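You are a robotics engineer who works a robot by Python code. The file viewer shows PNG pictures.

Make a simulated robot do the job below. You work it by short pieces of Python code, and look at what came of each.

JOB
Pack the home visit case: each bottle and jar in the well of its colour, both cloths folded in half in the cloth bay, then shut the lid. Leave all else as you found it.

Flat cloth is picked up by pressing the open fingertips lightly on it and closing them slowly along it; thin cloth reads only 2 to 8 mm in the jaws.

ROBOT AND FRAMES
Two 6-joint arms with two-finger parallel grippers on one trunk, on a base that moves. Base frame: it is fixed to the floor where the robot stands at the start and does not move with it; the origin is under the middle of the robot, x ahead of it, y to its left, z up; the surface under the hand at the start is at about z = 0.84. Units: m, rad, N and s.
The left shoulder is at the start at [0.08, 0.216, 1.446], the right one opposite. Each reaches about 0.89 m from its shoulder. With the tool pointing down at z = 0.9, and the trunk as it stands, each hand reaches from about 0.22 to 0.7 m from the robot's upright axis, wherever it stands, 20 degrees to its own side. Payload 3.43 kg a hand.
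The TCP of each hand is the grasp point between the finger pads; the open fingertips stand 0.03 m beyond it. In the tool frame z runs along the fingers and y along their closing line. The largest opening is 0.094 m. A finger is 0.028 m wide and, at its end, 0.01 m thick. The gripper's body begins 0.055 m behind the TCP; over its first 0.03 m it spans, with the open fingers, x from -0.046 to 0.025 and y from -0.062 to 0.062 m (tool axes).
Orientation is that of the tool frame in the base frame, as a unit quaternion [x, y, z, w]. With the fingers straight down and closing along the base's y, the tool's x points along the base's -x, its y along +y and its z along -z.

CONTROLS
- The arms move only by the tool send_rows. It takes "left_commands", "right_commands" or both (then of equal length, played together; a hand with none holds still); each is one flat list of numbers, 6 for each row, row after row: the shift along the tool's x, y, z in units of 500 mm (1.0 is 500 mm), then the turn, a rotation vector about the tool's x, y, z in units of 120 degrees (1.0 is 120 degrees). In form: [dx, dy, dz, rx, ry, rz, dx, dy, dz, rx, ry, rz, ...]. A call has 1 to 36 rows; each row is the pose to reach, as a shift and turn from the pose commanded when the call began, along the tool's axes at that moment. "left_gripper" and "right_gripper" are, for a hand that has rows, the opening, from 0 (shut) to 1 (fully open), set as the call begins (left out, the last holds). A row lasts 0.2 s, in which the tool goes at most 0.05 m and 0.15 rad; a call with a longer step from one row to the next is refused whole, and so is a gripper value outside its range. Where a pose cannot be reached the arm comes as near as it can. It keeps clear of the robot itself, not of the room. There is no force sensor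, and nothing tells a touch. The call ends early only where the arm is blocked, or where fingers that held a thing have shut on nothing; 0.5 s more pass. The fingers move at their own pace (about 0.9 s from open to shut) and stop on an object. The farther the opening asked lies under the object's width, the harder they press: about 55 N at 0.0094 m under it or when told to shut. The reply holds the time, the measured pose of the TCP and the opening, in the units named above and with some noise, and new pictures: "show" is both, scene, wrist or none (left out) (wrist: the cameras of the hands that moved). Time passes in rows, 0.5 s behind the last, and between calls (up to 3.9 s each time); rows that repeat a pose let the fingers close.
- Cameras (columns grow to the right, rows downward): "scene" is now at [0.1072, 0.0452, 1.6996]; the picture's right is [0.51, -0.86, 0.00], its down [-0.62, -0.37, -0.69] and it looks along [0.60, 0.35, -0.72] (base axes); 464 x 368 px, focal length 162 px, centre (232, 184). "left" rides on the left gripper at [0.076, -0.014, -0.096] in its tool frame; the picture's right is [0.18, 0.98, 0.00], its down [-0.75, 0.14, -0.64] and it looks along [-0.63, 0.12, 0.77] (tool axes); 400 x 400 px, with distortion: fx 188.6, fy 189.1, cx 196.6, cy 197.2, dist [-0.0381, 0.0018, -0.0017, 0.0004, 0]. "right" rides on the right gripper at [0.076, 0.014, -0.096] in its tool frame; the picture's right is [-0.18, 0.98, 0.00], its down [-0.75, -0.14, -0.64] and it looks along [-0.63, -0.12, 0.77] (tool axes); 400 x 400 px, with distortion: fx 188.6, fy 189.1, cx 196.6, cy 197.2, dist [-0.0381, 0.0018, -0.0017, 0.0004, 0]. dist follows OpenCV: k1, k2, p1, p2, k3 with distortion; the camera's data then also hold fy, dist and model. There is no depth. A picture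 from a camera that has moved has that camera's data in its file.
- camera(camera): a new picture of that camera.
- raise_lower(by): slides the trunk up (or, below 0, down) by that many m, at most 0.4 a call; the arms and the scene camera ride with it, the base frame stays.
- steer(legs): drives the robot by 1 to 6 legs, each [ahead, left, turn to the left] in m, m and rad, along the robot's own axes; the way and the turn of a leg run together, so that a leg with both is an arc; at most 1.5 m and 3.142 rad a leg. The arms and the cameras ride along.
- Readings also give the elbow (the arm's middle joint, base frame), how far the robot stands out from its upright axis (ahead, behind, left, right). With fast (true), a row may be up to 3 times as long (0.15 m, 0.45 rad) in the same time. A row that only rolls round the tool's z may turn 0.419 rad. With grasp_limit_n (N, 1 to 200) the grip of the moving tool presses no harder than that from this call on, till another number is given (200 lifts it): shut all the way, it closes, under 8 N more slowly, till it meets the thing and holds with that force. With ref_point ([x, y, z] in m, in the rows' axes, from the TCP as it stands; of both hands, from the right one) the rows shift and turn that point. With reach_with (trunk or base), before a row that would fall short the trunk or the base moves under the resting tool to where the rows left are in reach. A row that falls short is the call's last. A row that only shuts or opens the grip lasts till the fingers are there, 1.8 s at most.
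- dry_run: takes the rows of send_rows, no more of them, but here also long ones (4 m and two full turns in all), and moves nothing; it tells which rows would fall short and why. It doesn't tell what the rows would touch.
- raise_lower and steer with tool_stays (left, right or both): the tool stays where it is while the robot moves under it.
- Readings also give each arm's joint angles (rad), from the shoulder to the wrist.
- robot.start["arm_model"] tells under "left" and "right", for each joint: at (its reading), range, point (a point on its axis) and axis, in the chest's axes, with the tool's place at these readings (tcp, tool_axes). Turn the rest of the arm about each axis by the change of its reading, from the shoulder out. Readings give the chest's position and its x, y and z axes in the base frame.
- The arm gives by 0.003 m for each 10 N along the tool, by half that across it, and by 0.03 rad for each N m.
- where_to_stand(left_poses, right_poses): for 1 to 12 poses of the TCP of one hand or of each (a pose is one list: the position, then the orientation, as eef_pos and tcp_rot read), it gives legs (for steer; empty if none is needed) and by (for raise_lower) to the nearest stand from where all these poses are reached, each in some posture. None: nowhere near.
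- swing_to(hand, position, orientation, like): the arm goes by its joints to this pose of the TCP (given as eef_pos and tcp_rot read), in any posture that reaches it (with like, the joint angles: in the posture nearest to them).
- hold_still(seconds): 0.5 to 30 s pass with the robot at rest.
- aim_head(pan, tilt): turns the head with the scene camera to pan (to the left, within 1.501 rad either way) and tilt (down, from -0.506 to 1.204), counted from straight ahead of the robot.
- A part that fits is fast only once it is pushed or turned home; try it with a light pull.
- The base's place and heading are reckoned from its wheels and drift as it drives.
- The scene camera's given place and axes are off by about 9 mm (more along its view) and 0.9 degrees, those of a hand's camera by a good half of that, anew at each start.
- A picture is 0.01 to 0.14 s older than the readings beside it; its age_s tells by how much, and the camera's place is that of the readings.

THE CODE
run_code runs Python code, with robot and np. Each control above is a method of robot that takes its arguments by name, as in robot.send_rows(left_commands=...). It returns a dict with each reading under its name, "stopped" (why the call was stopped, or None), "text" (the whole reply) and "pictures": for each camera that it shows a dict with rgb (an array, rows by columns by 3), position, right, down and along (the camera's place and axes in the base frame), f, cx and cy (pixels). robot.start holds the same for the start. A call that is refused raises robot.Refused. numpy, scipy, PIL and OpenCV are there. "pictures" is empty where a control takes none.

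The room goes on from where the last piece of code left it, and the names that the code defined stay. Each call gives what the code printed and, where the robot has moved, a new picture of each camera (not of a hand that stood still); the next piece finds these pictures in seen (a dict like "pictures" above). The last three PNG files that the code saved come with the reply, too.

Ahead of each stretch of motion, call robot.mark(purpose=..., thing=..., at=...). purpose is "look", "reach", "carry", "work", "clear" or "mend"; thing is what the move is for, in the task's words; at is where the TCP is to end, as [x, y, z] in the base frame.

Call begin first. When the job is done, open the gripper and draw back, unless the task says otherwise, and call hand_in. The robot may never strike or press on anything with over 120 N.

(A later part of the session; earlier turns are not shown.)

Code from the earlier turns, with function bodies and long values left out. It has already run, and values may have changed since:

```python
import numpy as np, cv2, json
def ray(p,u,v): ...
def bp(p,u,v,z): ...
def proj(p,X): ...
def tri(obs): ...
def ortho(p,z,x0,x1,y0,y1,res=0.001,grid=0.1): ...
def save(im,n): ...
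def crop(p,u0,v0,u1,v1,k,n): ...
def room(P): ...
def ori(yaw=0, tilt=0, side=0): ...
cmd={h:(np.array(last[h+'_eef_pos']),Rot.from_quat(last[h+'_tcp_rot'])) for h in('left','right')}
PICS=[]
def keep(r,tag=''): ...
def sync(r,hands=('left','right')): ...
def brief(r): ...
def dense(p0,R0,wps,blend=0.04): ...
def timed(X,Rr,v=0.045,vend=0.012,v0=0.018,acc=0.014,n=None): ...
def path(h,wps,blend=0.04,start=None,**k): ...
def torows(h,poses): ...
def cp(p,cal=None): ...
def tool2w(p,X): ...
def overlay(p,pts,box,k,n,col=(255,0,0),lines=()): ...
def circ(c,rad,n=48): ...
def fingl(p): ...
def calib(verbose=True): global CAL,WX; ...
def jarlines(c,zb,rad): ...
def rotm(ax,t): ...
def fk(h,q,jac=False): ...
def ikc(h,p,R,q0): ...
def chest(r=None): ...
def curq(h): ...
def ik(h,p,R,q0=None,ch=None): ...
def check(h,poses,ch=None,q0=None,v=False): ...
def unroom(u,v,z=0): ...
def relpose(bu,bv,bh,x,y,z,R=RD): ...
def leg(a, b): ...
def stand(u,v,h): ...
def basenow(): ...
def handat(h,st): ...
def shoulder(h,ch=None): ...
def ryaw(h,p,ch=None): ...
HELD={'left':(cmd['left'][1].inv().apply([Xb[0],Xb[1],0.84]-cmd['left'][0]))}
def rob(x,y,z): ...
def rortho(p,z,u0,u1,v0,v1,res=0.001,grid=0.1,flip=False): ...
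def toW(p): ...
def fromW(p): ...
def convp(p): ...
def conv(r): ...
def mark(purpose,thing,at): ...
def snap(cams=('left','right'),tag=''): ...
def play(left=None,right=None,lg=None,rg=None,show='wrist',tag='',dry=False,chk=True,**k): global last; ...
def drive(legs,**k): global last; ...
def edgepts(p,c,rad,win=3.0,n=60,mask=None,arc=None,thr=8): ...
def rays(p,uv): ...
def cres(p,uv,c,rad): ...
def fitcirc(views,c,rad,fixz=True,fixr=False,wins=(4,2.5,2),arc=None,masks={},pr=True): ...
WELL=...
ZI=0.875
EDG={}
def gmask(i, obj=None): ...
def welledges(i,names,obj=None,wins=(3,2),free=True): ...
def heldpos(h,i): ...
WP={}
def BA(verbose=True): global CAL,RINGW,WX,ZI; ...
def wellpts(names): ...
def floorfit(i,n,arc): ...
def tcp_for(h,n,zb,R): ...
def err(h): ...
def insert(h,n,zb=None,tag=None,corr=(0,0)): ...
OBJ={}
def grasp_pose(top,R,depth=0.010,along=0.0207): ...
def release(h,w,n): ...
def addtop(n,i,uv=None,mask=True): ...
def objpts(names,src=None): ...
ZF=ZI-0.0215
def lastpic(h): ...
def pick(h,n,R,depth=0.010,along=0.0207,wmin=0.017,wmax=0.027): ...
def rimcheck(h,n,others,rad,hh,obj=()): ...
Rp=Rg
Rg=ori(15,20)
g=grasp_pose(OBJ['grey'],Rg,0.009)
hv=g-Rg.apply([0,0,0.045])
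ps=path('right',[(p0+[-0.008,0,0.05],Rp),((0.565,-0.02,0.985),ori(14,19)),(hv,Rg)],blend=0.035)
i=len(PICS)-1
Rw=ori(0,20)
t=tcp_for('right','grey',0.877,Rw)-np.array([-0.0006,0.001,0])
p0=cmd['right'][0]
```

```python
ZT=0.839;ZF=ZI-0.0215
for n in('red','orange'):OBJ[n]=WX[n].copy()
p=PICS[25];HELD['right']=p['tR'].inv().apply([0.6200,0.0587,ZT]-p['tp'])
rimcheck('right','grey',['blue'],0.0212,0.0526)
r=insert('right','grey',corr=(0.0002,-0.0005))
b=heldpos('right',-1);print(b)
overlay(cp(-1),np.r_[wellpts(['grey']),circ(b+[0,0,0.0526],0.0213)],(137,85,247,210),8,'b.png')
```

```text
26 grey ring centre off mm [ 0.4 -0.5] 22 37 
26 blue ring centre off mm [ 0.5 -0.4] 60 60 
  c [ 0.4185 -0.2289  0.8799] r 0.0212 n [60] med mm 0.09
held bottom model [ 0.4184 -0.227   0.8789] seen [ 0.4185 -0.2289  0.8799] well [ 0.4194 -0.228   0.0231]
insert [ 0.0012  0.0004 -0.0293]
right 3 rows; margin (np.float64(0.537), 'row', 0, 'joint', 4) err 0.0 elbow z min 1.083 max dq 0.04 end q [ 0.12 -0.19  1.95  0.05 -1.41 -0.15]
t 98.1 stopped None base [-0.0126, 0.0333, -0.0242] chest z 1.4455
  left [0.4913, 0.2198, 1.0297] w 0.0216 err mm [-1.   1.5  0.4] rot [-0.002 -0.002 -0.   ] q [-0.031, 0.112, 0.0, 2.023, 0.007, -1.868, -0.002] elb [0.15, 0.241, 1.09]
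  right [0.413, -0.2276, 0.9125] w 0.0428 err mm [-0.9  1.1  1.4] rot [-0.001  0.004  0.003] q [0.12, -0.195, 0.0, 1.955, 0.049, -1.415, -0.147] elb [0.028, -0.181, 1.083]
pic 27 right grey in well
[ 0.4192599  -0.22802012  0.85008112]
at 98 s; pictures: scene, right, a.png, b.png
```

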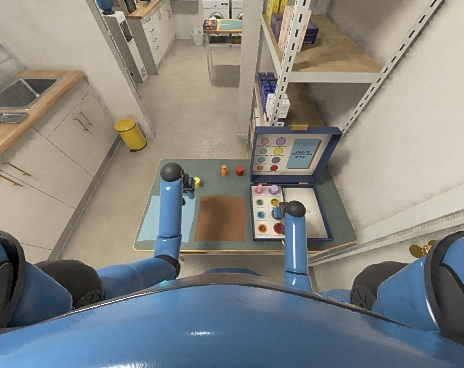

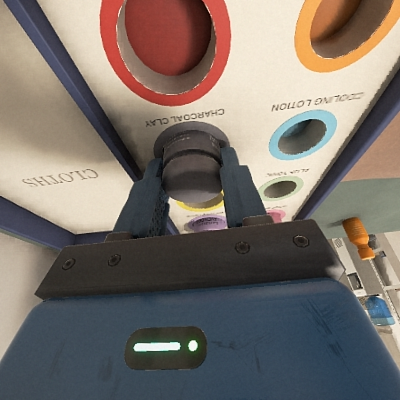

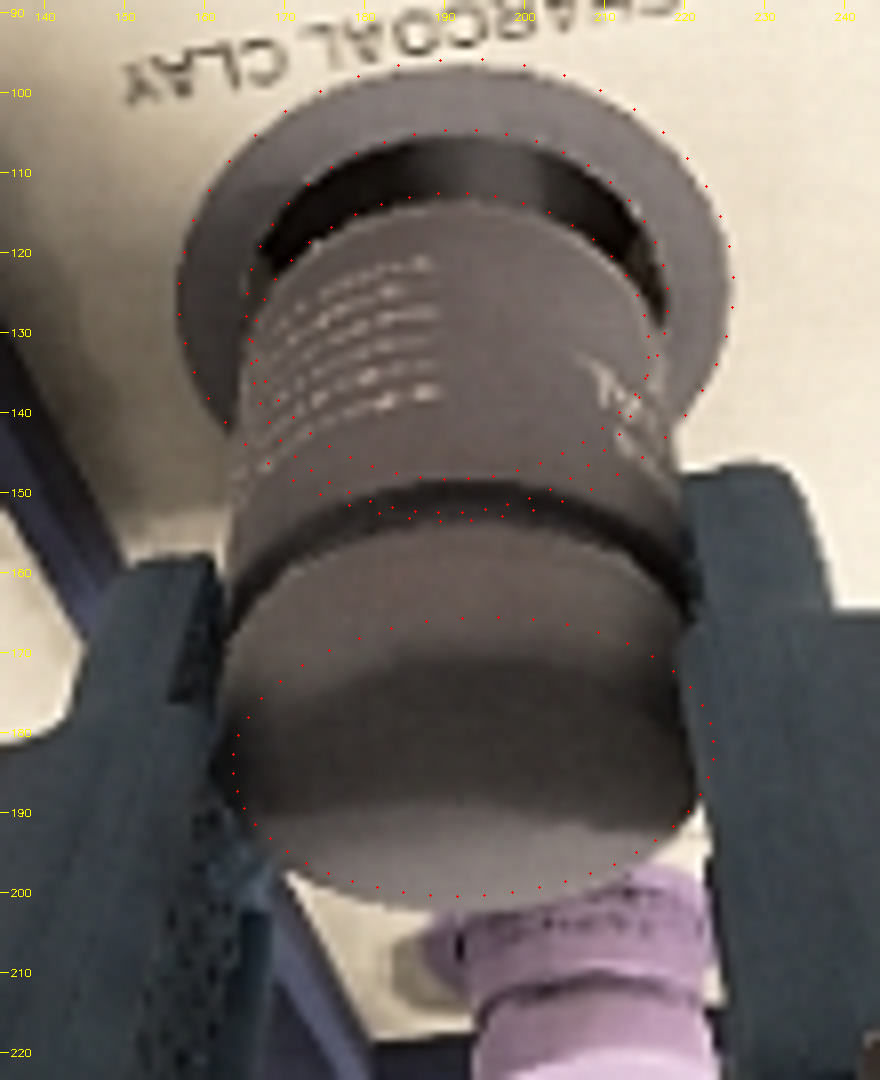

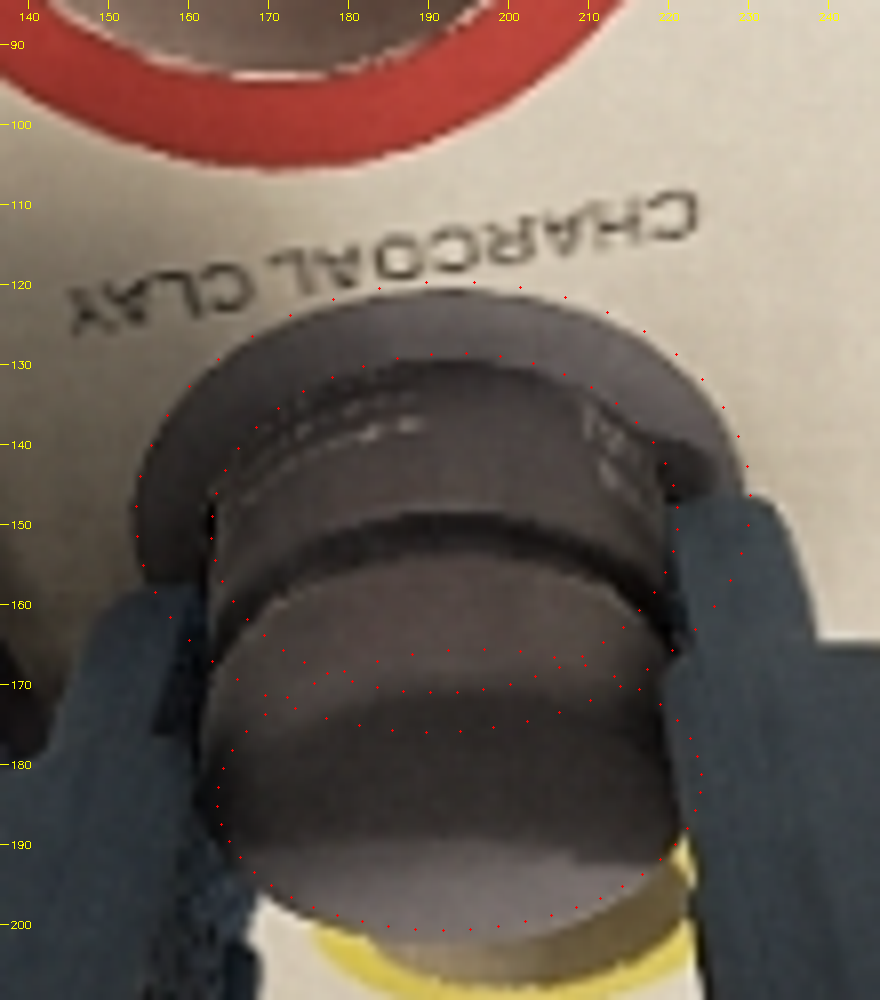

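```python
welledges(27,['red','orange','blue','grey'],[(heldpos('right',27),.022,.053)])
print('rim corner',tri([(cp(17),321.5,170),(cp(20),112.5,148),(cp(24),5.5,149)]))
print('outer corner',tri([(cp(15),14.3,166.5),(cp(24),48.5,179)]))
p=cp(24)
def tool_bp(p,u,v,x):
    o,d=ray(p,u,v);o=p['tR'].inv().apply(o-p['tp']);d=p['tR'].inv().apply(d);return (o+d*(x-o[0])/d[0]).round(4)
for uv in[(63,247),(313,219),(35,295),(345,270),(45,300),(335,280),(0,362),(400,350),(300,212),(290,207),(85,236)]:print(uv,tool_bp(p,*uv,0.0237),tool_bp(p,*uv,0.014))
for u,v in[(36,240),(28,262)]:
    o,d=ray(p,u,v);print(o.round(3),d.round(3))
crop(p,0,130,400,400,3,'a.png')
ch=chest()
for h,yw,tl,dz in[('right',0,35,0),('right',-10,35,0),('right',-10,30,0.06),('right',-20,30,0.06),('right',-25,30,0.08),('left',-25,35,0),('left',-25,30,0.08)]:
    R=ori(yw,tl);g=grasp_pose(OBJ['red'],R,0.009);q,e,mar,pts=ik(h,g,R,ch=(ch[0]-[0,0,dz],ch[1]));print(h,yw,tl,dz,q.round(2),round(e,4))
for h,yw,tl,dz in[('left',-16,30,0),('left',-16,35,0),('left',-16,25,0.06)]:
    R=ori(yw,tl);g=grasp_pose(OBJ['orange'],R,0.010);q,e,mar,pts=ik(h,g,R,ch=(ch[0]-[0,0,dz],ch[1]));print(h,yw,tl,dz,q.round(2),round(e,4))
```

```text
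27 red ring centre off mm [ 0.6 -0.4] 45 41 
27 orange ring centre off mm [ 0.7 -0.5] 35 31 
27 blue ring centre off mm [ 0.5 -0.5] 60 60 
27 grey ring centre off mm [ 0.5 -0.6] 0 12 
rim corner (array([ 0.61915832, -0.09993813,  0.8878768 ]), [array([0.5, 0.8]), array([-0.9,  0. ]), array([ 0.6, -1.1])])
outer corner (array([ 0.68234256, -0.10411402,  0.87363569]), [array([ 0. , -0.1]), array([-0. ,  0.1])])
(63, 247) [ 0.0237 -0.0468 -0.0544] [ 0.014  -0.0587 -0.0461]
(313, 219) [ 0.0237  0.0455 -0.0545] [ 0.014   0.0513 -0.0463]
(35, 295) [ 0.0237 -0.0459 -0.073 ] [ 0.014  -0.0577 -0.0683]
(345, 270) [ 0.0237  0.0455 -0.0729] [ 0.014   0.0512 -0.0681]
(45, 300) [ 0.0237 -0.0409 -0.0748] [ 0.014  -0.0518 -0.0704]
(335, 280) [ 0.0237  0.0418 -0.0752] [ 0.014   0.0468 -0.0708]
(0, 362) [ 0.0237 -0.0442 -0.0903] [ 0.014  -0.0557 -0.0888]
(400, 350) [ 0.0237  0.0466 -0.0902] [ 0.014   0.0525 -0.0887]
(300, 212) [ 0.0237  0.0429 -0.0507] [ 0.014   0.0481 -0.0417]
(290, 207) [ 0.0237  0.0406 -0.0477] [ 0.014   0.0454 -0.0381]
(85, 236) [ 0.0237 -0.0393 -0.0499] [ 0.014  -0.0499 -0.0407]
[0.496 0.045 1.011] [ 0.777 -0.57  -0.268]
[0.496 0.045 1.011] [ 0.793 -0.581 -0.185]
right 0 35 0 [-0.29  0.64  0.69 -0.22 -0.75  0.38] 0.0
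right -10 35 0 [-0.33  0.69  0.6  -0.39 -0.77  0.69] 0.0
right -10 30 0.06 [-0.31  0.67  0.88 -0.26 -1.08  0.53] 0.0
right -20 30 0.06 [-0.34  0.71  0.79 -0.35 -1.1   0.77] 0.0
right -25 30 0.08 [-0.36  0.73  0.82 -0.38 -1.18  0.85] 0.0
left -25 35 0 [-0.39  0.92  0.16  0.03 -0.46 -0.04] 0.0102
left -25 30 0.08 [-0.39  0.77  0.74  0.01 -0.99 -0.02] 0.0
left -16 30 0 [-0.26  0.64  0.8  -0.   -0.92  0.01] 0.0
left -16 35 0 [-0.26  0.58  0.88 -0.01 -0.85  0.01] 0.0
left -16 25 0.06 [-0.26  0.68  0.96 -0.   -1.2   0.01] 0.0
at 98 s; pictures: a.png
```

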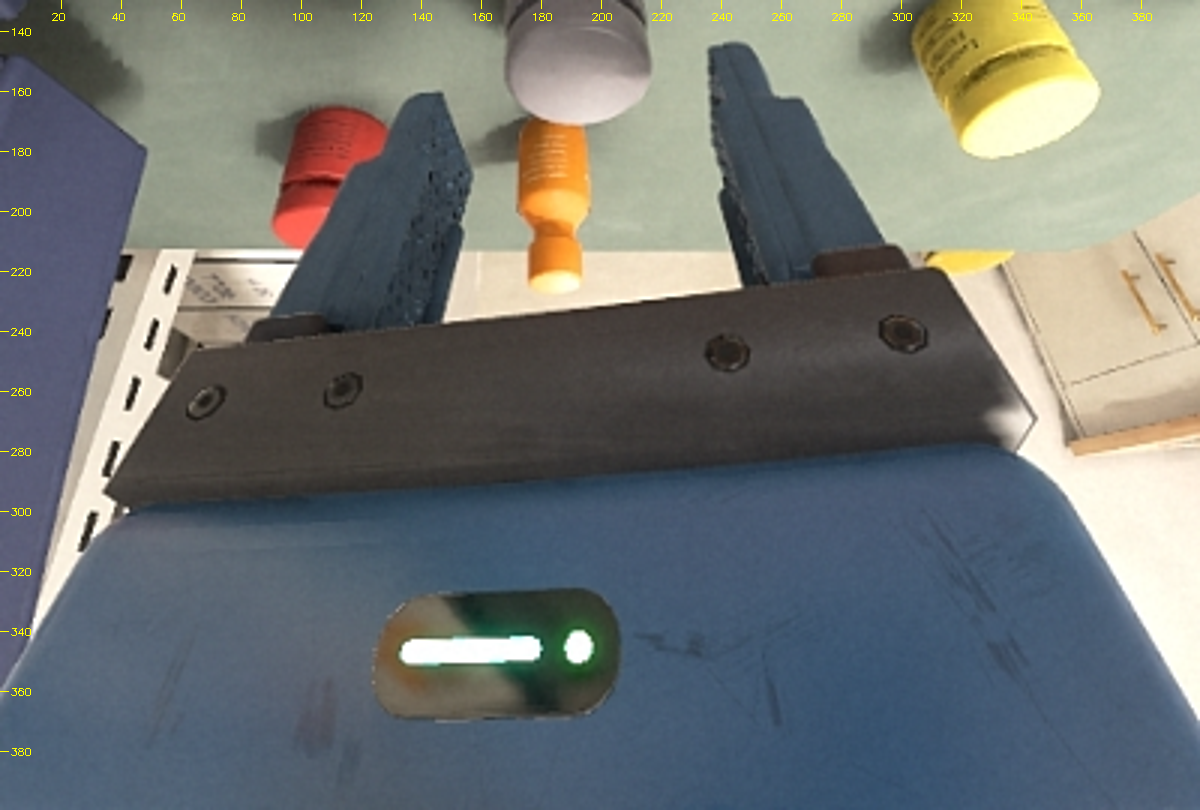

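```python
Rg=ori(-10,35);g=grasp_pose(OBJ['red'],Rg,0.009);hv=g-Rg.apply([0,0,0.05])
p0=cmd['right'][0]
ps=path('right',[(p0+[-0.008,0,0.06],Rw),((0.56,-0.02,0.98),ori(-8,32)),(hv-Rg.apply([0,0,0.03])+[0,0.004,0],Rg),(hv,Rg)],blend=0.035)
assert check('right',ps)
r=release('right',0.058,'grey')
mark("reach","red jar",g)
r=play(right=ps,tag='over red');i=len(PICS)-1
addtop('red',i)
overlay(cp(i),objpts(['red','orange'],OBJ),(50,70,330,260),5,'a.png')
```

```text
right 13 rows; margin (np.float64(0.445), 'row', 2, 'joint', 4) err 0.0 elbow z min 1.081 max dq 0.16 end q [-0.35  0.52  1.04 -0.33 -1.03  0.6 ]
t 98.9 stopped None base [-0.0126, 0.0333, -0.0242] chest z 1.4455
  left [0.4913, 0.2199, 1.0296] w 0.0216 err mm [-1.   1.6  0.3] rot [-0.002 -0.002 -0.   ] q [-0.031, 0.112, 0.0, 2.023, 0.007, -1.868, -0.002] elb [0.15, 0.241, 1.09]
  right [0.4131, -0.2276, 0.912] w 0.058 err mm [-0.8  1.1  0.9] rot [-0.004 -0.006  0.003] q [0.12, -0.201, 0.0, 1.955, 0.049, -1.403, -0.148] elb [0.026, -0.181, 1.083]
right 13 rows; margin (np.float64(0.445), 'row', 2, 'joint', 4) err 0.0 elbow z min 1.081 max dq 0.16 end q [-0.35  0.52  1.04 -0.33 -1.03  0.6 ]
t 102.0 stopped None base [-0.0126, 0.0333, -0.0242] chest z 1.4455
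  left [0.4914, 0.2199, 1.0295] w 0.0216 err mm [-0.9  1.6  0.2] rot [-0.002 -0.002 -0.   ] q [-0.031, 0.112, 0.0, 2.023, 0.007, -1.868, -0.002] elb [0.15, 0.241, 1.09]
  right [0.6777, -0.036, 0.9411] w 0.058 err mm [-0.8  0.   1.3] rot [-0.001  0.004 -0.001] q [-0.354, 0.517, 0.0, 1.047, -0.326, -1.042, 0.595] elb [0.262, -0.118, 1.149]
pic 28 right over red
red 28 [ 0.7217 -0.0446  0.8908] 0.0221 52 195.4 156.0
at 102 s; pictures: scene, right, a.png
```

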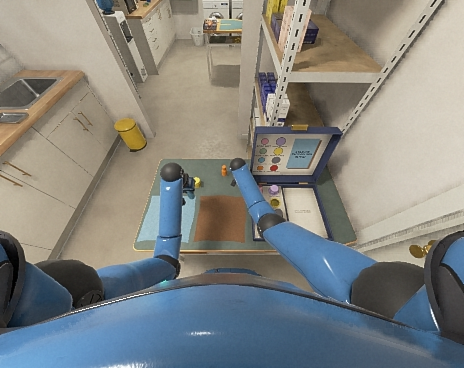

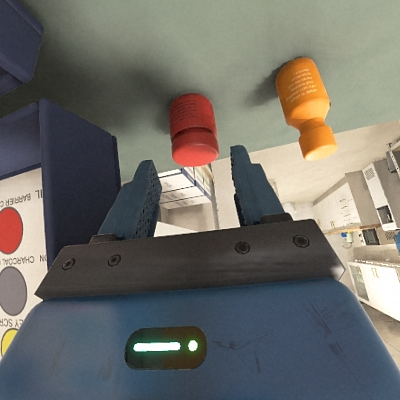

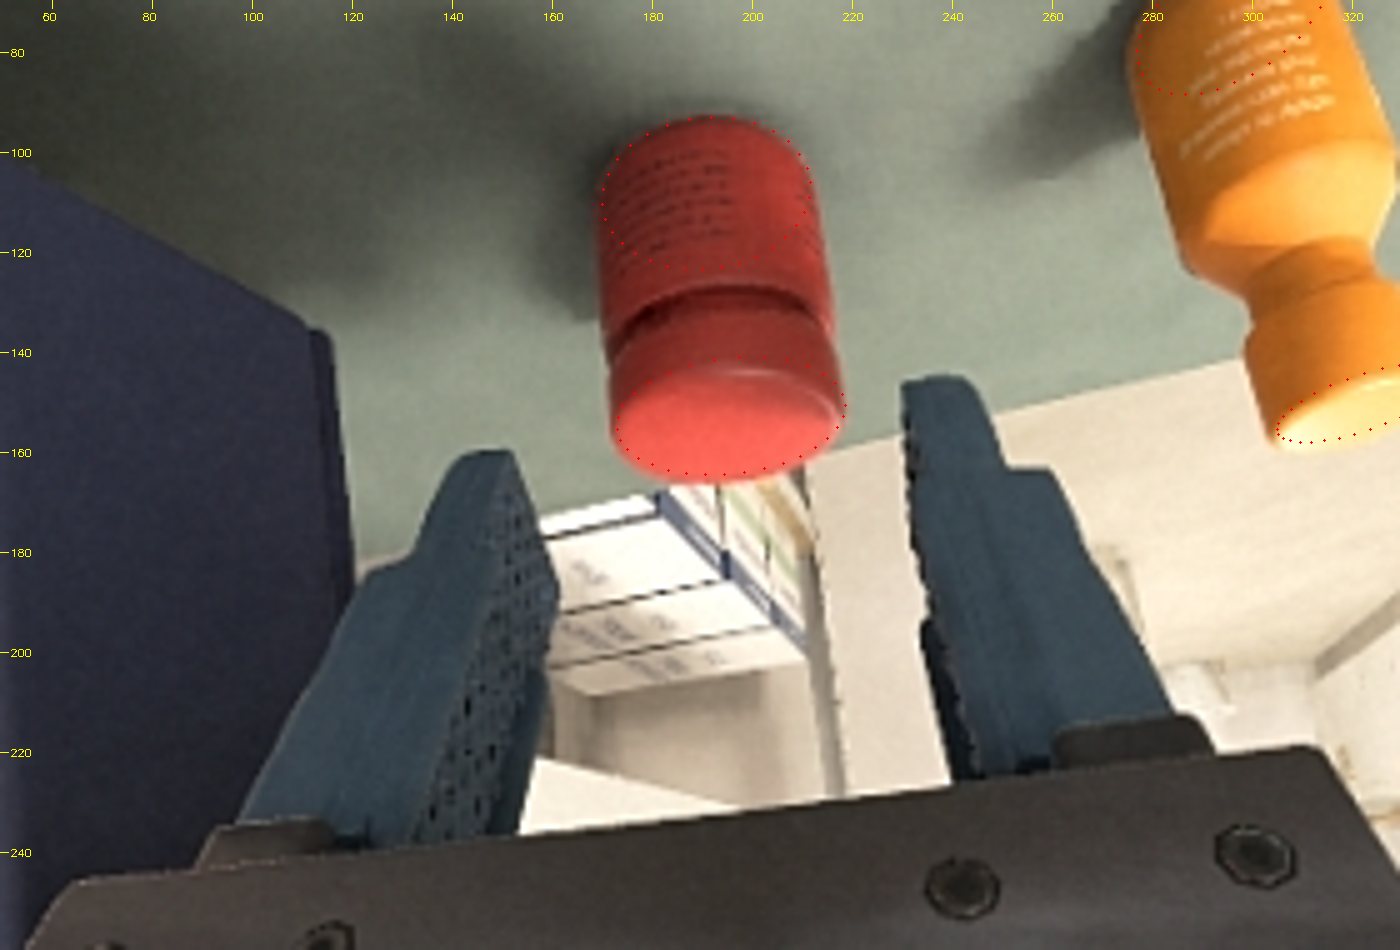

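```python
OBJ['red']=np.array([0.7183,-0.0437,0.8922]);del WP['red'][-1]
r=pick('right','red',Rg,0.009,wmin=0.038,wmax=0.047)
Rw=ori(-5,35)
t=tcp_for('right','red',0.877,Rw)-np.array([-0.0012,0.0014,0]);p0=cmd['right'][0]
mark("carry","red jar",tcp_for('right','red',ZF,Rw))
r=play(right=path('right',[(p0+[-0.02,0.004,0.05],),((0.55,-0.02,0.975),),((t[0],t[1],0.98),Rw),(t,)],blend=0.035,vend=0.008),tag='red at rim')
rimcheck('right','red',['orange','blue'],0.0212,0.0532)
```

```text
right 4 rows; margin (np.float64(0.568), 'row', 3, 'joint', 2) err 0.0 elbow z min 1.156 max dq 0.14 end q [-0.33  0.69  0.6  -0.39 -0.77  0.68]
t 103.3 stopped None base [-0.0126, 0.0333, -0.0242] chest z 1.4455
  left [0.4913, 0.2199, 1.0295] w 0.0216 err mm [-1.   1.6  0.2] rot [-0.002 -0.002 -0.   ] q [-0.031, 0.112, 0.0, 2.023, 0.005, -1.868, -0.002] elb [0.15, 0.241, 1.09]
  right [0.7069, -0.0413, 0.9008] w 0.058 err mm [-0.5  0.4  1.4] rot [-0.001  0.004 -0.001] q [-0.328, 0.684, 0.0, 0.621, -0.38, -0.789, 0.677] elb [0.308, -0.109, 1.188]
t 105.2 stopped None base [-0.0126, 0.0333, -0.0242] chest z 1.4455
  left [0.4914, 0.22, 1.0295] w 0.0216 err mm [-0.9  1.7  0.2] rot [-0.002 -0.002 -0.   ] q [-0.031, 0.112, 0.0, 2.023, 0.007, -1.868, -0.002] elb [0.15, 0.241, 1.09]
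  right [0.7069, -0.0411, 0.9007] w 0.0428 err mm [-0.5  0.6  1.3] rot [ 0.    -0.003 -0.001] q [-0.328, 0.682, 0.0, 0.623, -0.384, -0.787, 0.681] elb [0.308, -0.109, 1.188]
pic 29 right grip red
held [ 0.026  -0.0006  0.0572]
right 15 rows; margin (np.float64(0.25), 'row', 11, 'joint', 2) err 0.0 elbow z min 1.082 max dq 0.25 end q [ 0.16 -0.55  2.21  0.07 -1.04 -0.12]
t 108.5 stopped None base [-0.0126, 0.0333, -0.0242] chest z 1.4455
  left [0.4912, 0.2199, 1.0297] w 0.0216 err mm [-1.1  1.6  0.4] rot [-0.002 -0.002 -0.   ] q [-0.031, 0.112, 0.0, 2.023, 0.005, -1.868, -0.002] elb [0.15, 0.241, 1.09]
  right [0.3348, -0.225, 0.9398] w 0.0428 err mm [-1.6  1.6  1.1] rot [-0.004 -0.003 -0.001] q [0.15, -0.562, 0.0, 2.213, 0.054, -1.038, -0.099] elb [-0.098, -0.157, 1.119]
pic 30 right red at rim
30 red ring centre off mm [ 1.8 -0.8] 25 39 
30 orange ring centre off mm [ 2.1 -0.3] 60 60 
30 blue ring centre off mm [ 1.8 -0.4] 60 47 
  c [ 0.3461 -0.2269  0.8791] r 0.0212 n [60] med mm 0.08
held bottom model [ 0.3464 -0.2264  0.8781] seen [ 0.3461 -0.2269  0.8791] well [ 0.3466 -0.2264  0.0234]
at 109 s; pictures: scene, right, a.png
```

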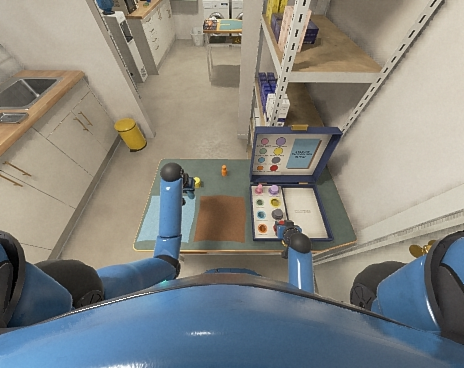

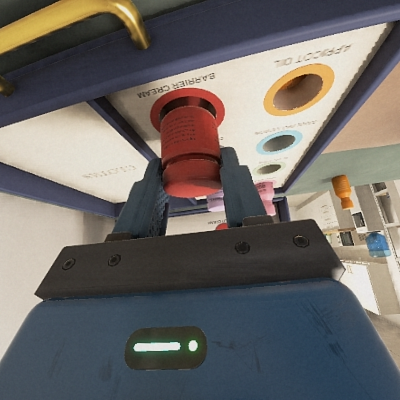

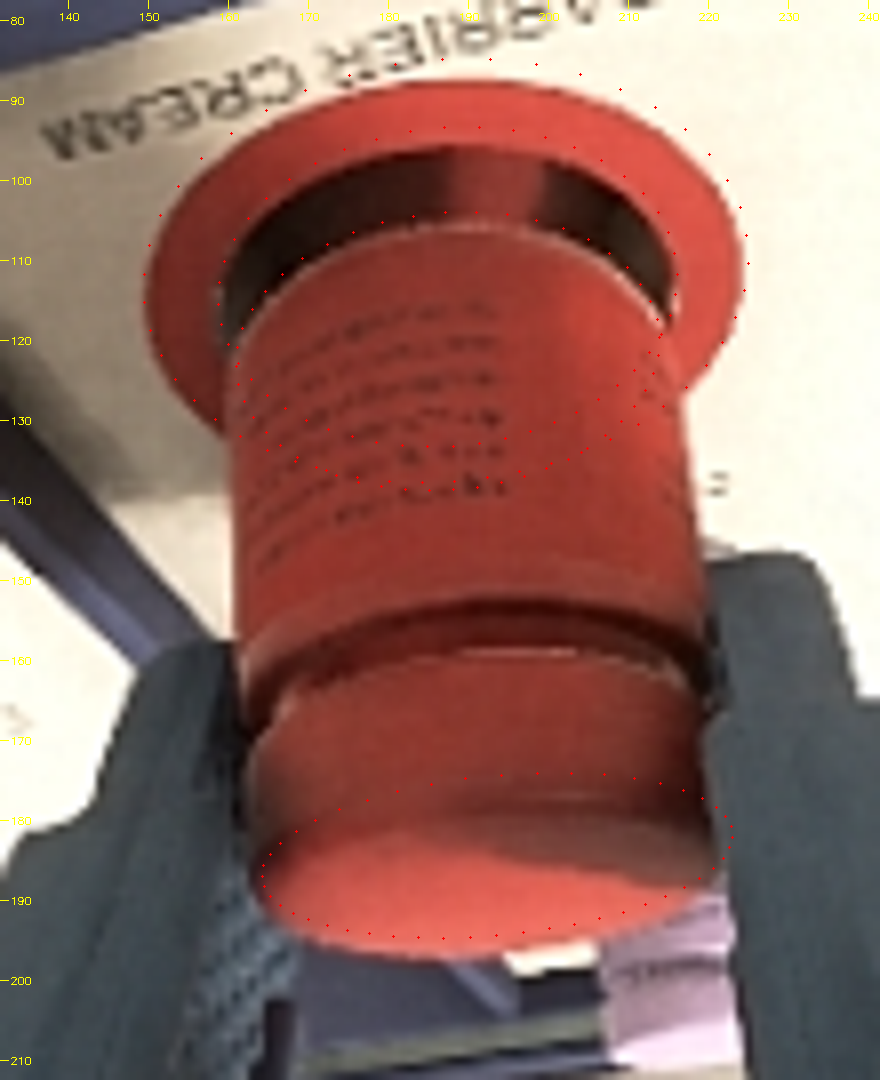

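```python
for k in[k for k in EDG if len(EDG[k])<13]:del EDG[k]
BA(False)
def outline(i,b,rb,rt,H):
    p=cp(i);yaw=np.degrees(np.arctan2(*(p['position']-b)[[1,0]]))
    cb,_,Eb=fitcirc([i],b+[0,0,0.001],rb,fixr=True,arc=(yaw-60,yaw+60),wins=(3,2,1.5),pr=False)
    ct,_,Et=fitcirc([i],b+[0,0,H],rt,fixr=True,arc=(yaw+180-45,yaw+180+45),wins=(3.5,2,1.5),pr=False)
    o=p['position'];d=(b-o)[:2];d/=np.linalg.norm(d)
    kb=((cb-o)[:2]@d-rb)/(o[2]-cb[2]);kt=((ct-o)[:2]@d+rt)/(o[2]-ct[2])
    print(i,'along-view shift of foot %.1f, of top %.1f mm; slopes %.2f %.2f'%(1000*(cb-b)[:2]@d,1000*(ct-b)[:2]@d,kb,kt))
    return cb,ct
for i,ig,xy in[(18,4,None),(26,25,(0.6200,0.0587)),(30,29,(0.7183,-0.0437))]:
    hd=np.array([0,0,0.065]) if xy is None else PICS[ig]['tR'].inv().apply([*xy,ZT]-PICS[ig]['tp'])
    outline(i,tool2w(PICS[i],hd),0.0212,0.0208,0.0532)
welledges(30,['red','orange','blue'],[(heldpos('right',30),.022,.053)])
```

```text
L [-7.7  4.7  4.8 -5.   2.5  9.3] sd [0.5 0.4 0.6 2.7 3.3 3.9]
R [-2.1  1.5 -1.4  1.3 10.9 -9.2] sd [0.5 0.4 0.6 1.6 1.7 1.9]
ZI 0.8712 sd 0.0006 ring 0.0072 cost 126.8
blue [ 0.4213 -0.1434  0.0172] [0.5 0.4]
green [ 0.4941 -0.145   0.0172] [0.5 0.3]
grey [ 0.4194 -0.2282  0.0231] [0.6 0.4]
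lilac [ 0.5647 -0.2315  0.023 ] [0.6 0.4]
orange [ 0.3485 -0.1417  0.0173] [0.6 0.4]
pink [ 0.5668 -0.1467  0.0173] [0.6 0.4]
red [ 0.3468 -0.2268  0.0233] [0.6 0.4]
yellow [ 0.4922 -0.2298  0.0231] [0.5 0.3]
pink [ 0.6084 -0.0211  0.9164]
grey [0.6197 0.0589 0.8921]
red [ 0.7173 -0.043   0.8917]
orange [0.7146 0.0557 0.9166]
clothFR [ 0.5481 -0.0636  0.8394]
18 along-view shift of foot -0.7, of top -0.0 mm; slopes 0.34 0.89
26 along-view shift of foot 0.2, of top 3.5 mm; slopes 0.70 1.77
30 along-view shift of foot -0.4, of top 8.1 mm; slopes 1.11 3.49
30 red ring centre off mm [ 0.8 -0.3] 26 39 
30 orange ring centre off mm [ 0.8 -0. ] 60 60 
30 blue ring centre off mm [ 0.7 -0.1] 60 47
at 109 s; pictures: none, as the robot has not moved
```

```python
ZT=0.839;ZF=ZI-0.0215
HELD['right']=PICS[29]['tR'].inv().apply([0.7183,-0.0437,ZT]-PICS[29]['tp'])
rimcheck('right','red',[],0.0212,0.055)
r=insert('right','red',corr=(0.0006,-0.0003))
b=heldpos('right',-1);print(b)
overlay(cp(-1),np.r_[wellpts(['red']),circ(b+[0,0,0.0562],0.019)],(137,85,247,210),8,'b.png')
```

```text
30 red ring centre off mm [ 0.8 -0.3] 26 39 
  c [ 0.346  -0.2269  0.8791] r 0.0212 n [59] med mm 0.06
held bottom model [ 0.3464 -0.2269  0.8781] seen [ 0.346  -0.2269  0.8791] well [ 0.3468 -0.2268  0.0233]
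insert [ 0.0015 -0.0002 -0.0279]
right 3 rows; margin (np.float64(0.391), 'row', 0, 'joint', 2) err 0.0 elbow z min 1.116 max dq 0.04 end q [ 0.16 -0.54  2.11  0.07 -0.96 -0.12]
t 109.5 stopped None base [-0.0126, 0.0333, -0.0242] chest z 1.4455
  left [0.4913, 0.2198, 1.0296] w 0.0216 err mm [-1.   1.5  0.3] rot [-0.002 -0.002 -0.   ] q [-0.031, 0.112, 0.0, 2.023, 0.007, -1.868, -0.002] elb [0.15, 0.241, 1.09]
  right [0.3371, -0.2258, 0.9123] w 0.0428 err mm [-0.8  0.9  1.5] rot [-0.003 -0.003 -0.003] q [0.152, -0.548, 0.0, 2.119, 0.058, -0.96, -0.106] elb [-0.094, -0.158, 1.117]
pic 31 right red in well
[ 0.348252   -0.22767945  0.850608  ]
at 110 s; pictures: scene, right, a.png, b.png
```

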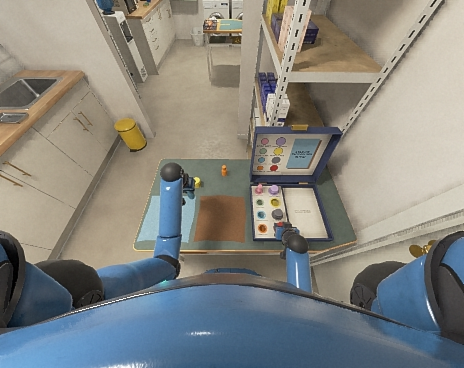

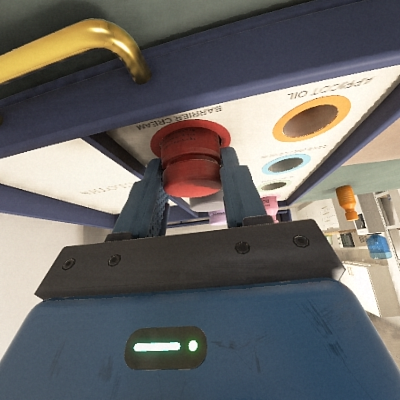

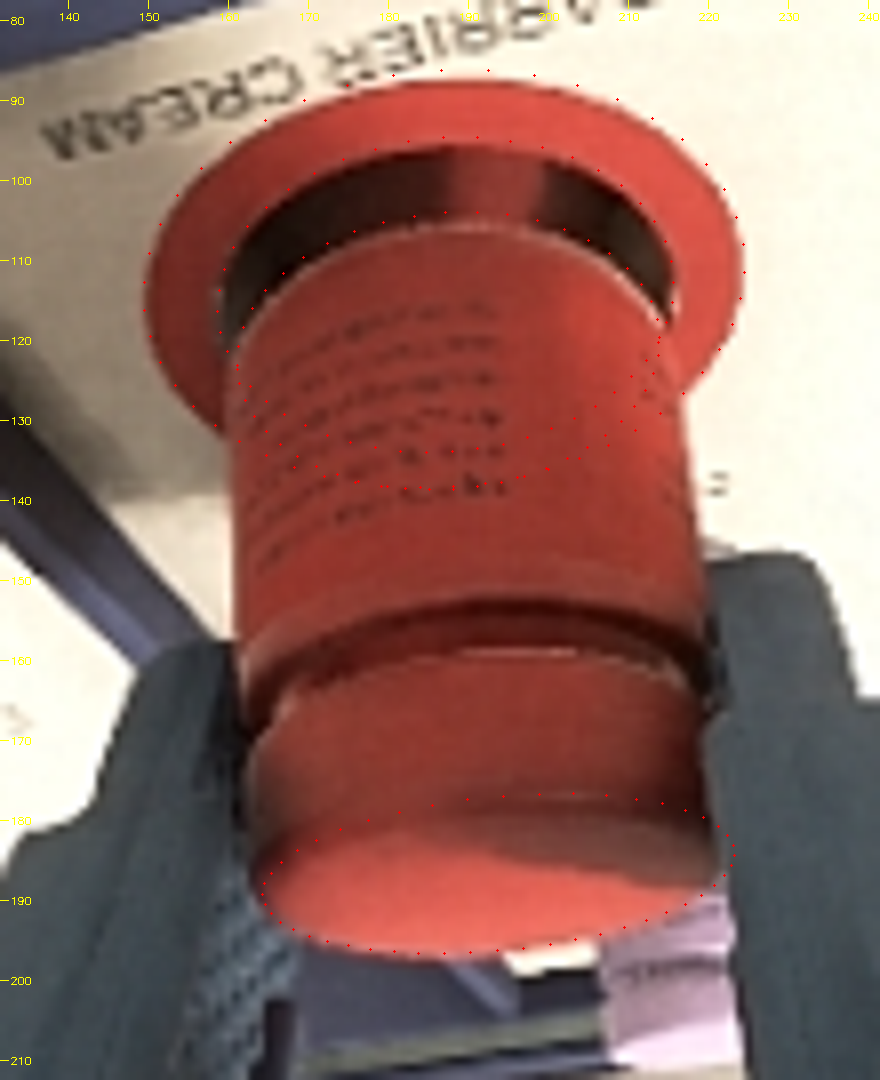

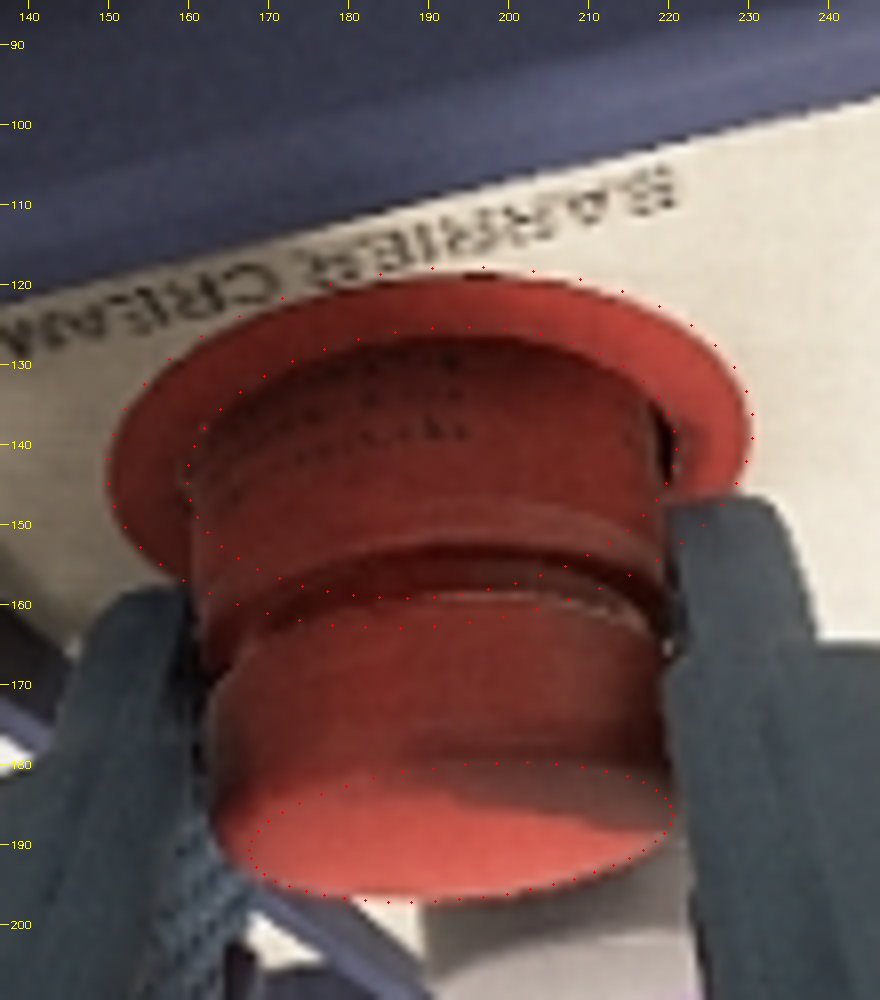

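```python
HELD['left']=PICS[8]['tR'].inv().apply([0.6828,-0.2115,ZT]-PICS[8]['tp']);print(HELD['left'])
p0=cmd['right'][0];Rr=cmd['right'][1]
pr=path('right',[(p0+[-0.015,0,0.055],Rr),((0.43,-0.40,0.99),ori(-15,8))],blend=0.03)
Rw=ori(-40,15)
t=tcp_for('left','blue',0.879,Rw)-np.array([-0.001,0.0013,0])
pl=path('left',[((t[0],t[1]+0.02,1.005),Rw),(t,)],blend=0.035,vend=0.008)
assert check('right',pr) and check('left',pl)
r=release('right',0.058,'red')
mark("carry","blue bottle",tcp_for('left','blue',ZF,Rw))
r=play(right=pr,left=[cmd['left']]+pl,tag='blue at rim')
rimcheck('left','blue',['orange','green','yellow'],0.0157,0.077)
crop(PICS[lastpic('right')],0,0,400,290,3,'b.png')
```

```text
[ 0.01626534 -0.00092298  0.08526662]
right 9 rows; margin (np.float64(0.139), 'row', 8, 'joint', 4) err 0.0 elbow z min 1.082 max dq 0.23 end q [ 0.52  0.16  1.84  0.04 -1.87 -0.27]
left 12 rows; margin (np.float64(0.142), 'row', 0, 'joint', 4) err 0.0 elbow z min 1.089 max dq 0.11 end q [-0.83  0.32  1.53 -0.04 -1.59  0.15]
t 110.3 stopped None base [-0.0126, 0.0333, -0.0242] chest z 1.4455
  left [0.4912, 0.2199, 1.0296] w 0.0216 err mm [-1.1  1.6  0.3] rot [-0.002 -0.002 -0.   ] q [-0.031, 0.112, 0.0, 2.023, 0.007, -1.868, -0.002] elb [0.15, 0.241, 1.09]
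  right [0.3373, -0.2258, 0.9121] w 0.058 err mm [-0.6  0.9  1.3] rot [-0.003 -0.003 -0.003] q [0.154, -0.548, 0.0, 2.119, 0.058, -0.958, -0.106] elb [-0.093, -0.158, 1.117]
left 13 rows; margin (np.float64(0.139), 'row', 0, 'joint', 4) err 0.0 elbow z min 1.089 max dq 0.11 end q [-0.83  0.32  1.53 -0.04 -1.59  0.15]
right 13 rows; margin (np.float64(0.139), 'row', 8, 'joint', 4) err 0.0 elbow z min 1.082 max dq 0.23 end q [ 0.52  0.16  1.84  0.04 -1.87 -0.27]
t 113.4 stopped None base [-0.0126, 0.0333, -0.0242] chest z 1.4455
  left [0.4167, -0.139, 0.9663] w 0.0216 err mm [-1.3  0.9  0.7] rot [-0.004 -0.004  0.004] q [-0.833, 0.311, 0.0, 1.539, -0.044, -1.587, 0.157] elb [0.168, 0.135, 1.112]
  right [0.4286, -0.3991, 0.992] w 0.058 err mm [-1.4  0.9  2. ] rot [-0.004  0.    -0.006] q [0.518, 0.157, 0.0, 1.855, 0.037, -1.876, -0.262] elb [0.141, -0.234, 1.093]
pic 32 right blue at rim
pic 33 left blue at rim
33 blue ring centre off mm [1.9 0.7] 23 40 
33 orange ring centre off mm [1.6 1. ] 43 39 
33 green ring centre off mm [2.2 0.5] 12 17 
33 yellow ring centre off mm [0. 0.] 0 0 
  c [ 0.4225 -0.1421  0.8808] r 0.0157 n [60] med mm 0.08
held bottom model [ 0.4214 -0.1441  0.8798] seen [ 0.4225 -0.1421  0.8808] well [ 0.4213 -0.1434  0.0172]
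at 113 s; pictures: scene, right, left, a.png, b.png
```

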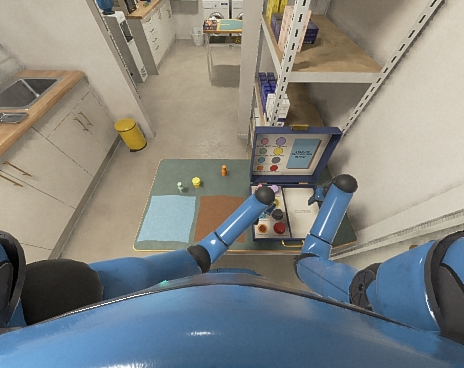

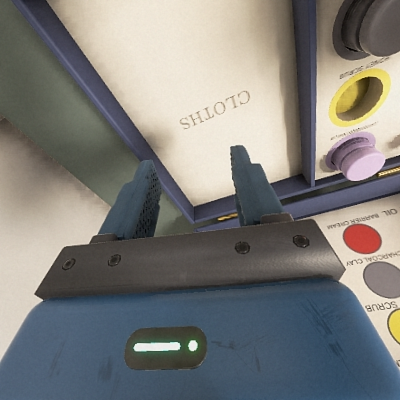

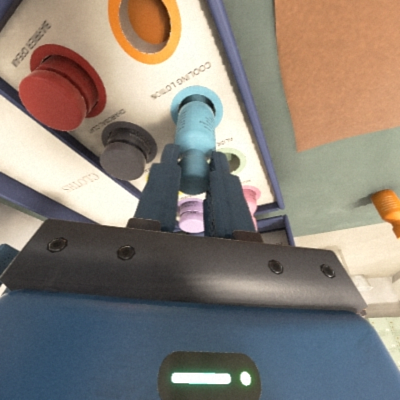

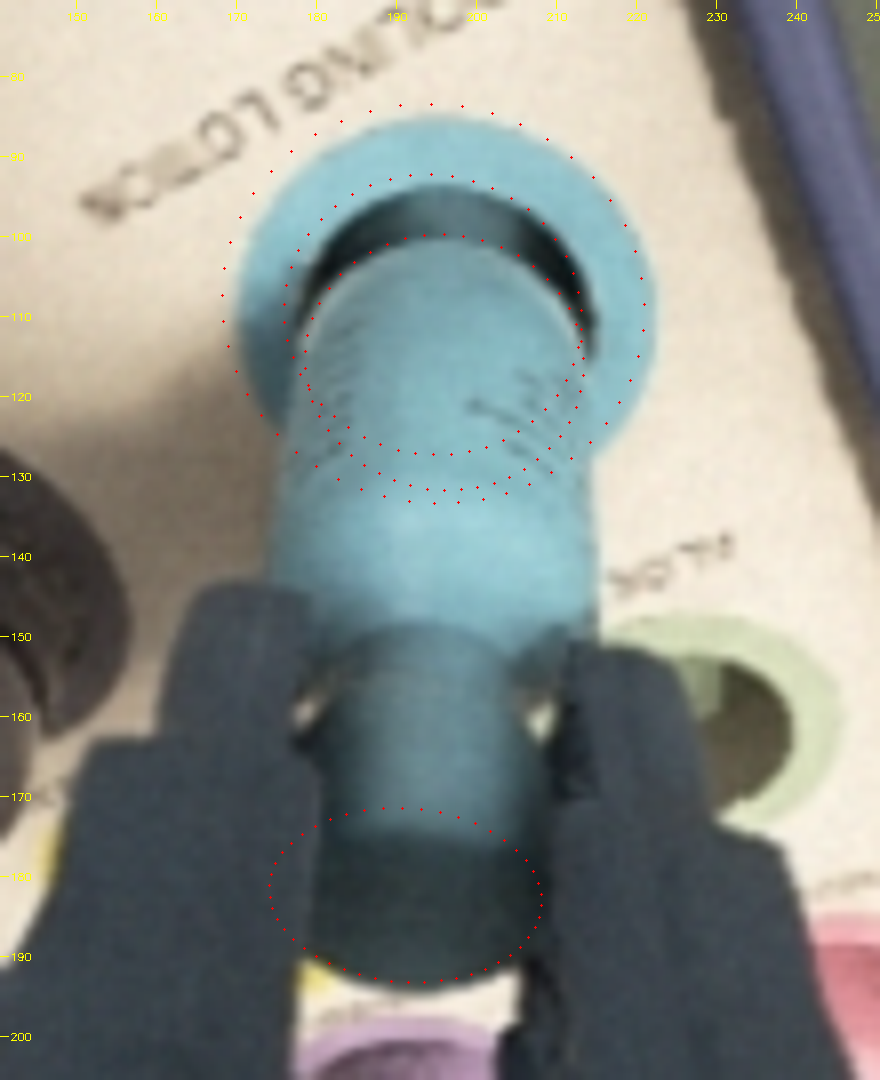

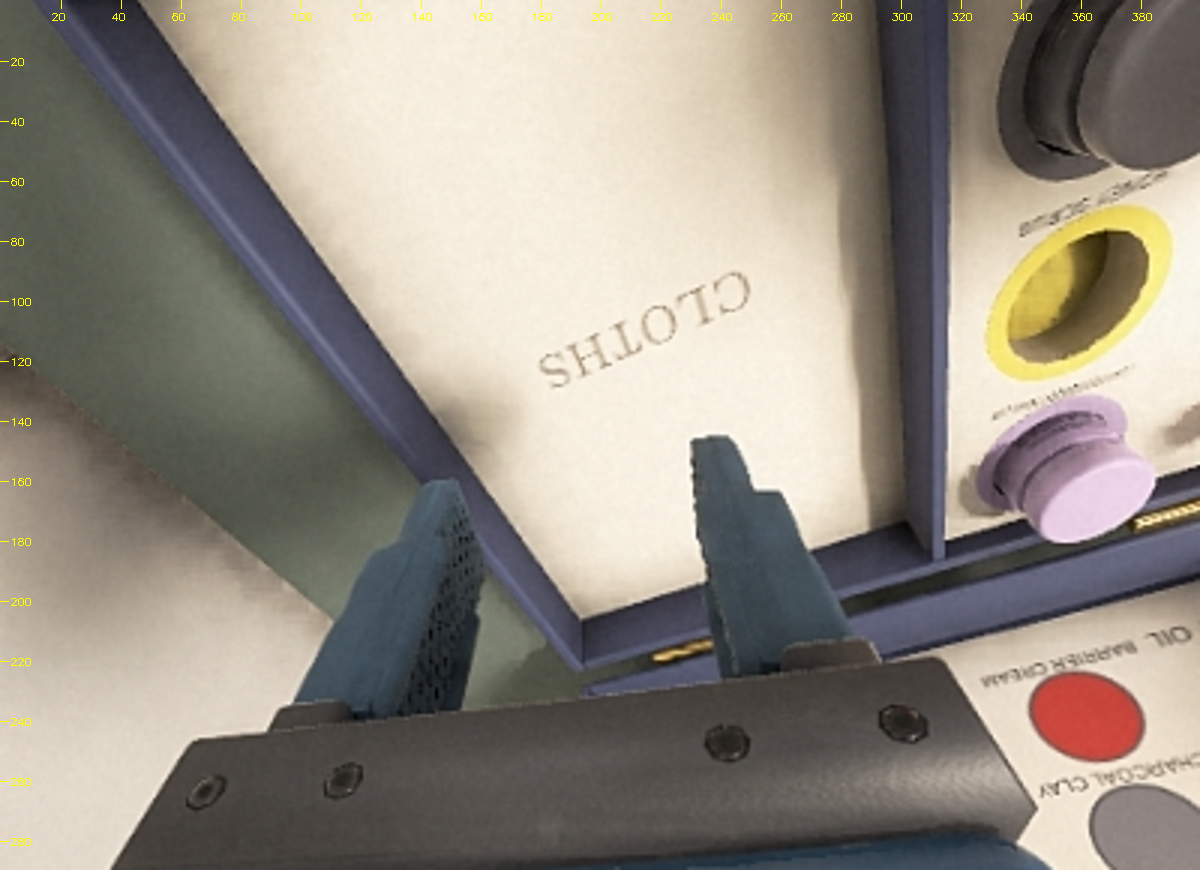

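```python
r=insert('left','blue',corr=(0.0018,0.0007))
i=lastpic('left');b=heldpos('left',i);print(b)
overlay(cp(i),np.r_[wellpts(['blue']),circ(b+[0,0,0.077],0.0113)],(137,85,247,210),8,'b.png')
welledges(i,['blue','orange','green'],[(b,.0165,.078)])
welledges(32,['yellow'])
for k in[k for k in EDG if len(EDG[k])<13]:del EDG[k]
OBJ['yellow']=bp(cp(24),342,162,0.8925);print(OBJ['yellow'],bp(cp(20),392,154,0.8925))
addtop('yellow',24,(342,162));OBJ['green']=bp(cp(15),249.5,176,0.9165);print(OBJ['green'])
del WP['yellow']
BA(False)
```

```text
insert [ 0.0005 -0.0005 -0.0296]
left 3 rows; margin (np.float64(0.449), 'row', 0, 'joint', 4) err 0.0 elbow z min 1.112 max dq 0.04 end q [-0.83  0.31  1.44 -0.04 -1.5   0.15]
t 114.7 stopped None base [-0.0126, 0.0333, -0.0242] chest z 1.4455
  left [0.4177, -0.1393, 0.9364] w 0.0216 err mm [-0.8  1.1  0.4] rot [-0.004 -0.004  0.004] q [-0.831, 0.304, 0.0, 1.456, -0.044, -1.496, 0.159] elb [0.167, 0.136, 1.111]
  right [0.4287, -0.3991, 0.9918] w 0.058 err mm [-1.3  0.9  1.8] rot [-0.004  0.    -0.006] q [0.518, 0.157, 0.0, 1.854, 0.037, -1.874, -0.262] elb [0.141, -0.234, 1.093]
pic 34 left blue in well
[ 0.4235368  -0.14243668  0.84986855]
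34 blue ring centre off mm [2.  0.7] 0 24 
34 orange ring centre off mm [1.6 0.9] 47 41 
34 green ring centre off mm [0. 0.] 0 0 
32 yellow ring centre off mm [-0.8 -0.7] 60 59 
[0.62269221 0.21049238 0.8925    ] [0.63156122 0.20393525 0.8925    ]
yellow 24 [0.6227 0.2097 0.8925] 0.0229 22 341.3 162.0
[0.59545853 0.30598006 0.9165    ]
L [-7.9  4.5  4.6 -3.5  4.6  8.1] sd [0.5 0.3 0.6 2.3 2.9 2.2]
R [-2.2  1.9 -1.6  2.5 10.6 -7.9] sd [0.5 0.3 0.6 1.4 1.6 1.6]
ZI 0.8713 sd 0.0006 ring 0.0072 cost 146.2
blue [ 0.4214 -0.143   0.0172] [0.6 0.3]
green [ 0.4942 -0.1448  0.0173] [0.5 0.3]
grey [ 0.4194 -0.228   0.0231] [0.6 0.3]
lilac [ 0.5648 -0.2314  0.0231] [0.6 0.4]
orange [ 0.3486 -0.1413  0.0173] [0.6 0.3]
pink [ 0.567  -0.1466  0.0173] [0.6 0.3]
red [ 0.3468 -0.2264  0.0233] [0.6 0.4]
yellow [ 0.4923 -0.2297  0.0232] [0.6 0.3]
pink [ 0.6085 -0.0211  0.9167]
grey [0.6199 0.0589 0.8922]
red [ 0.7175 -0.043   0.8918]
orange [0.7149 0.0556 0.9165]
clothFR [ 0.5484 -0.0634  0.8393]
at 115 s; pictures: scene, left, b.png
```

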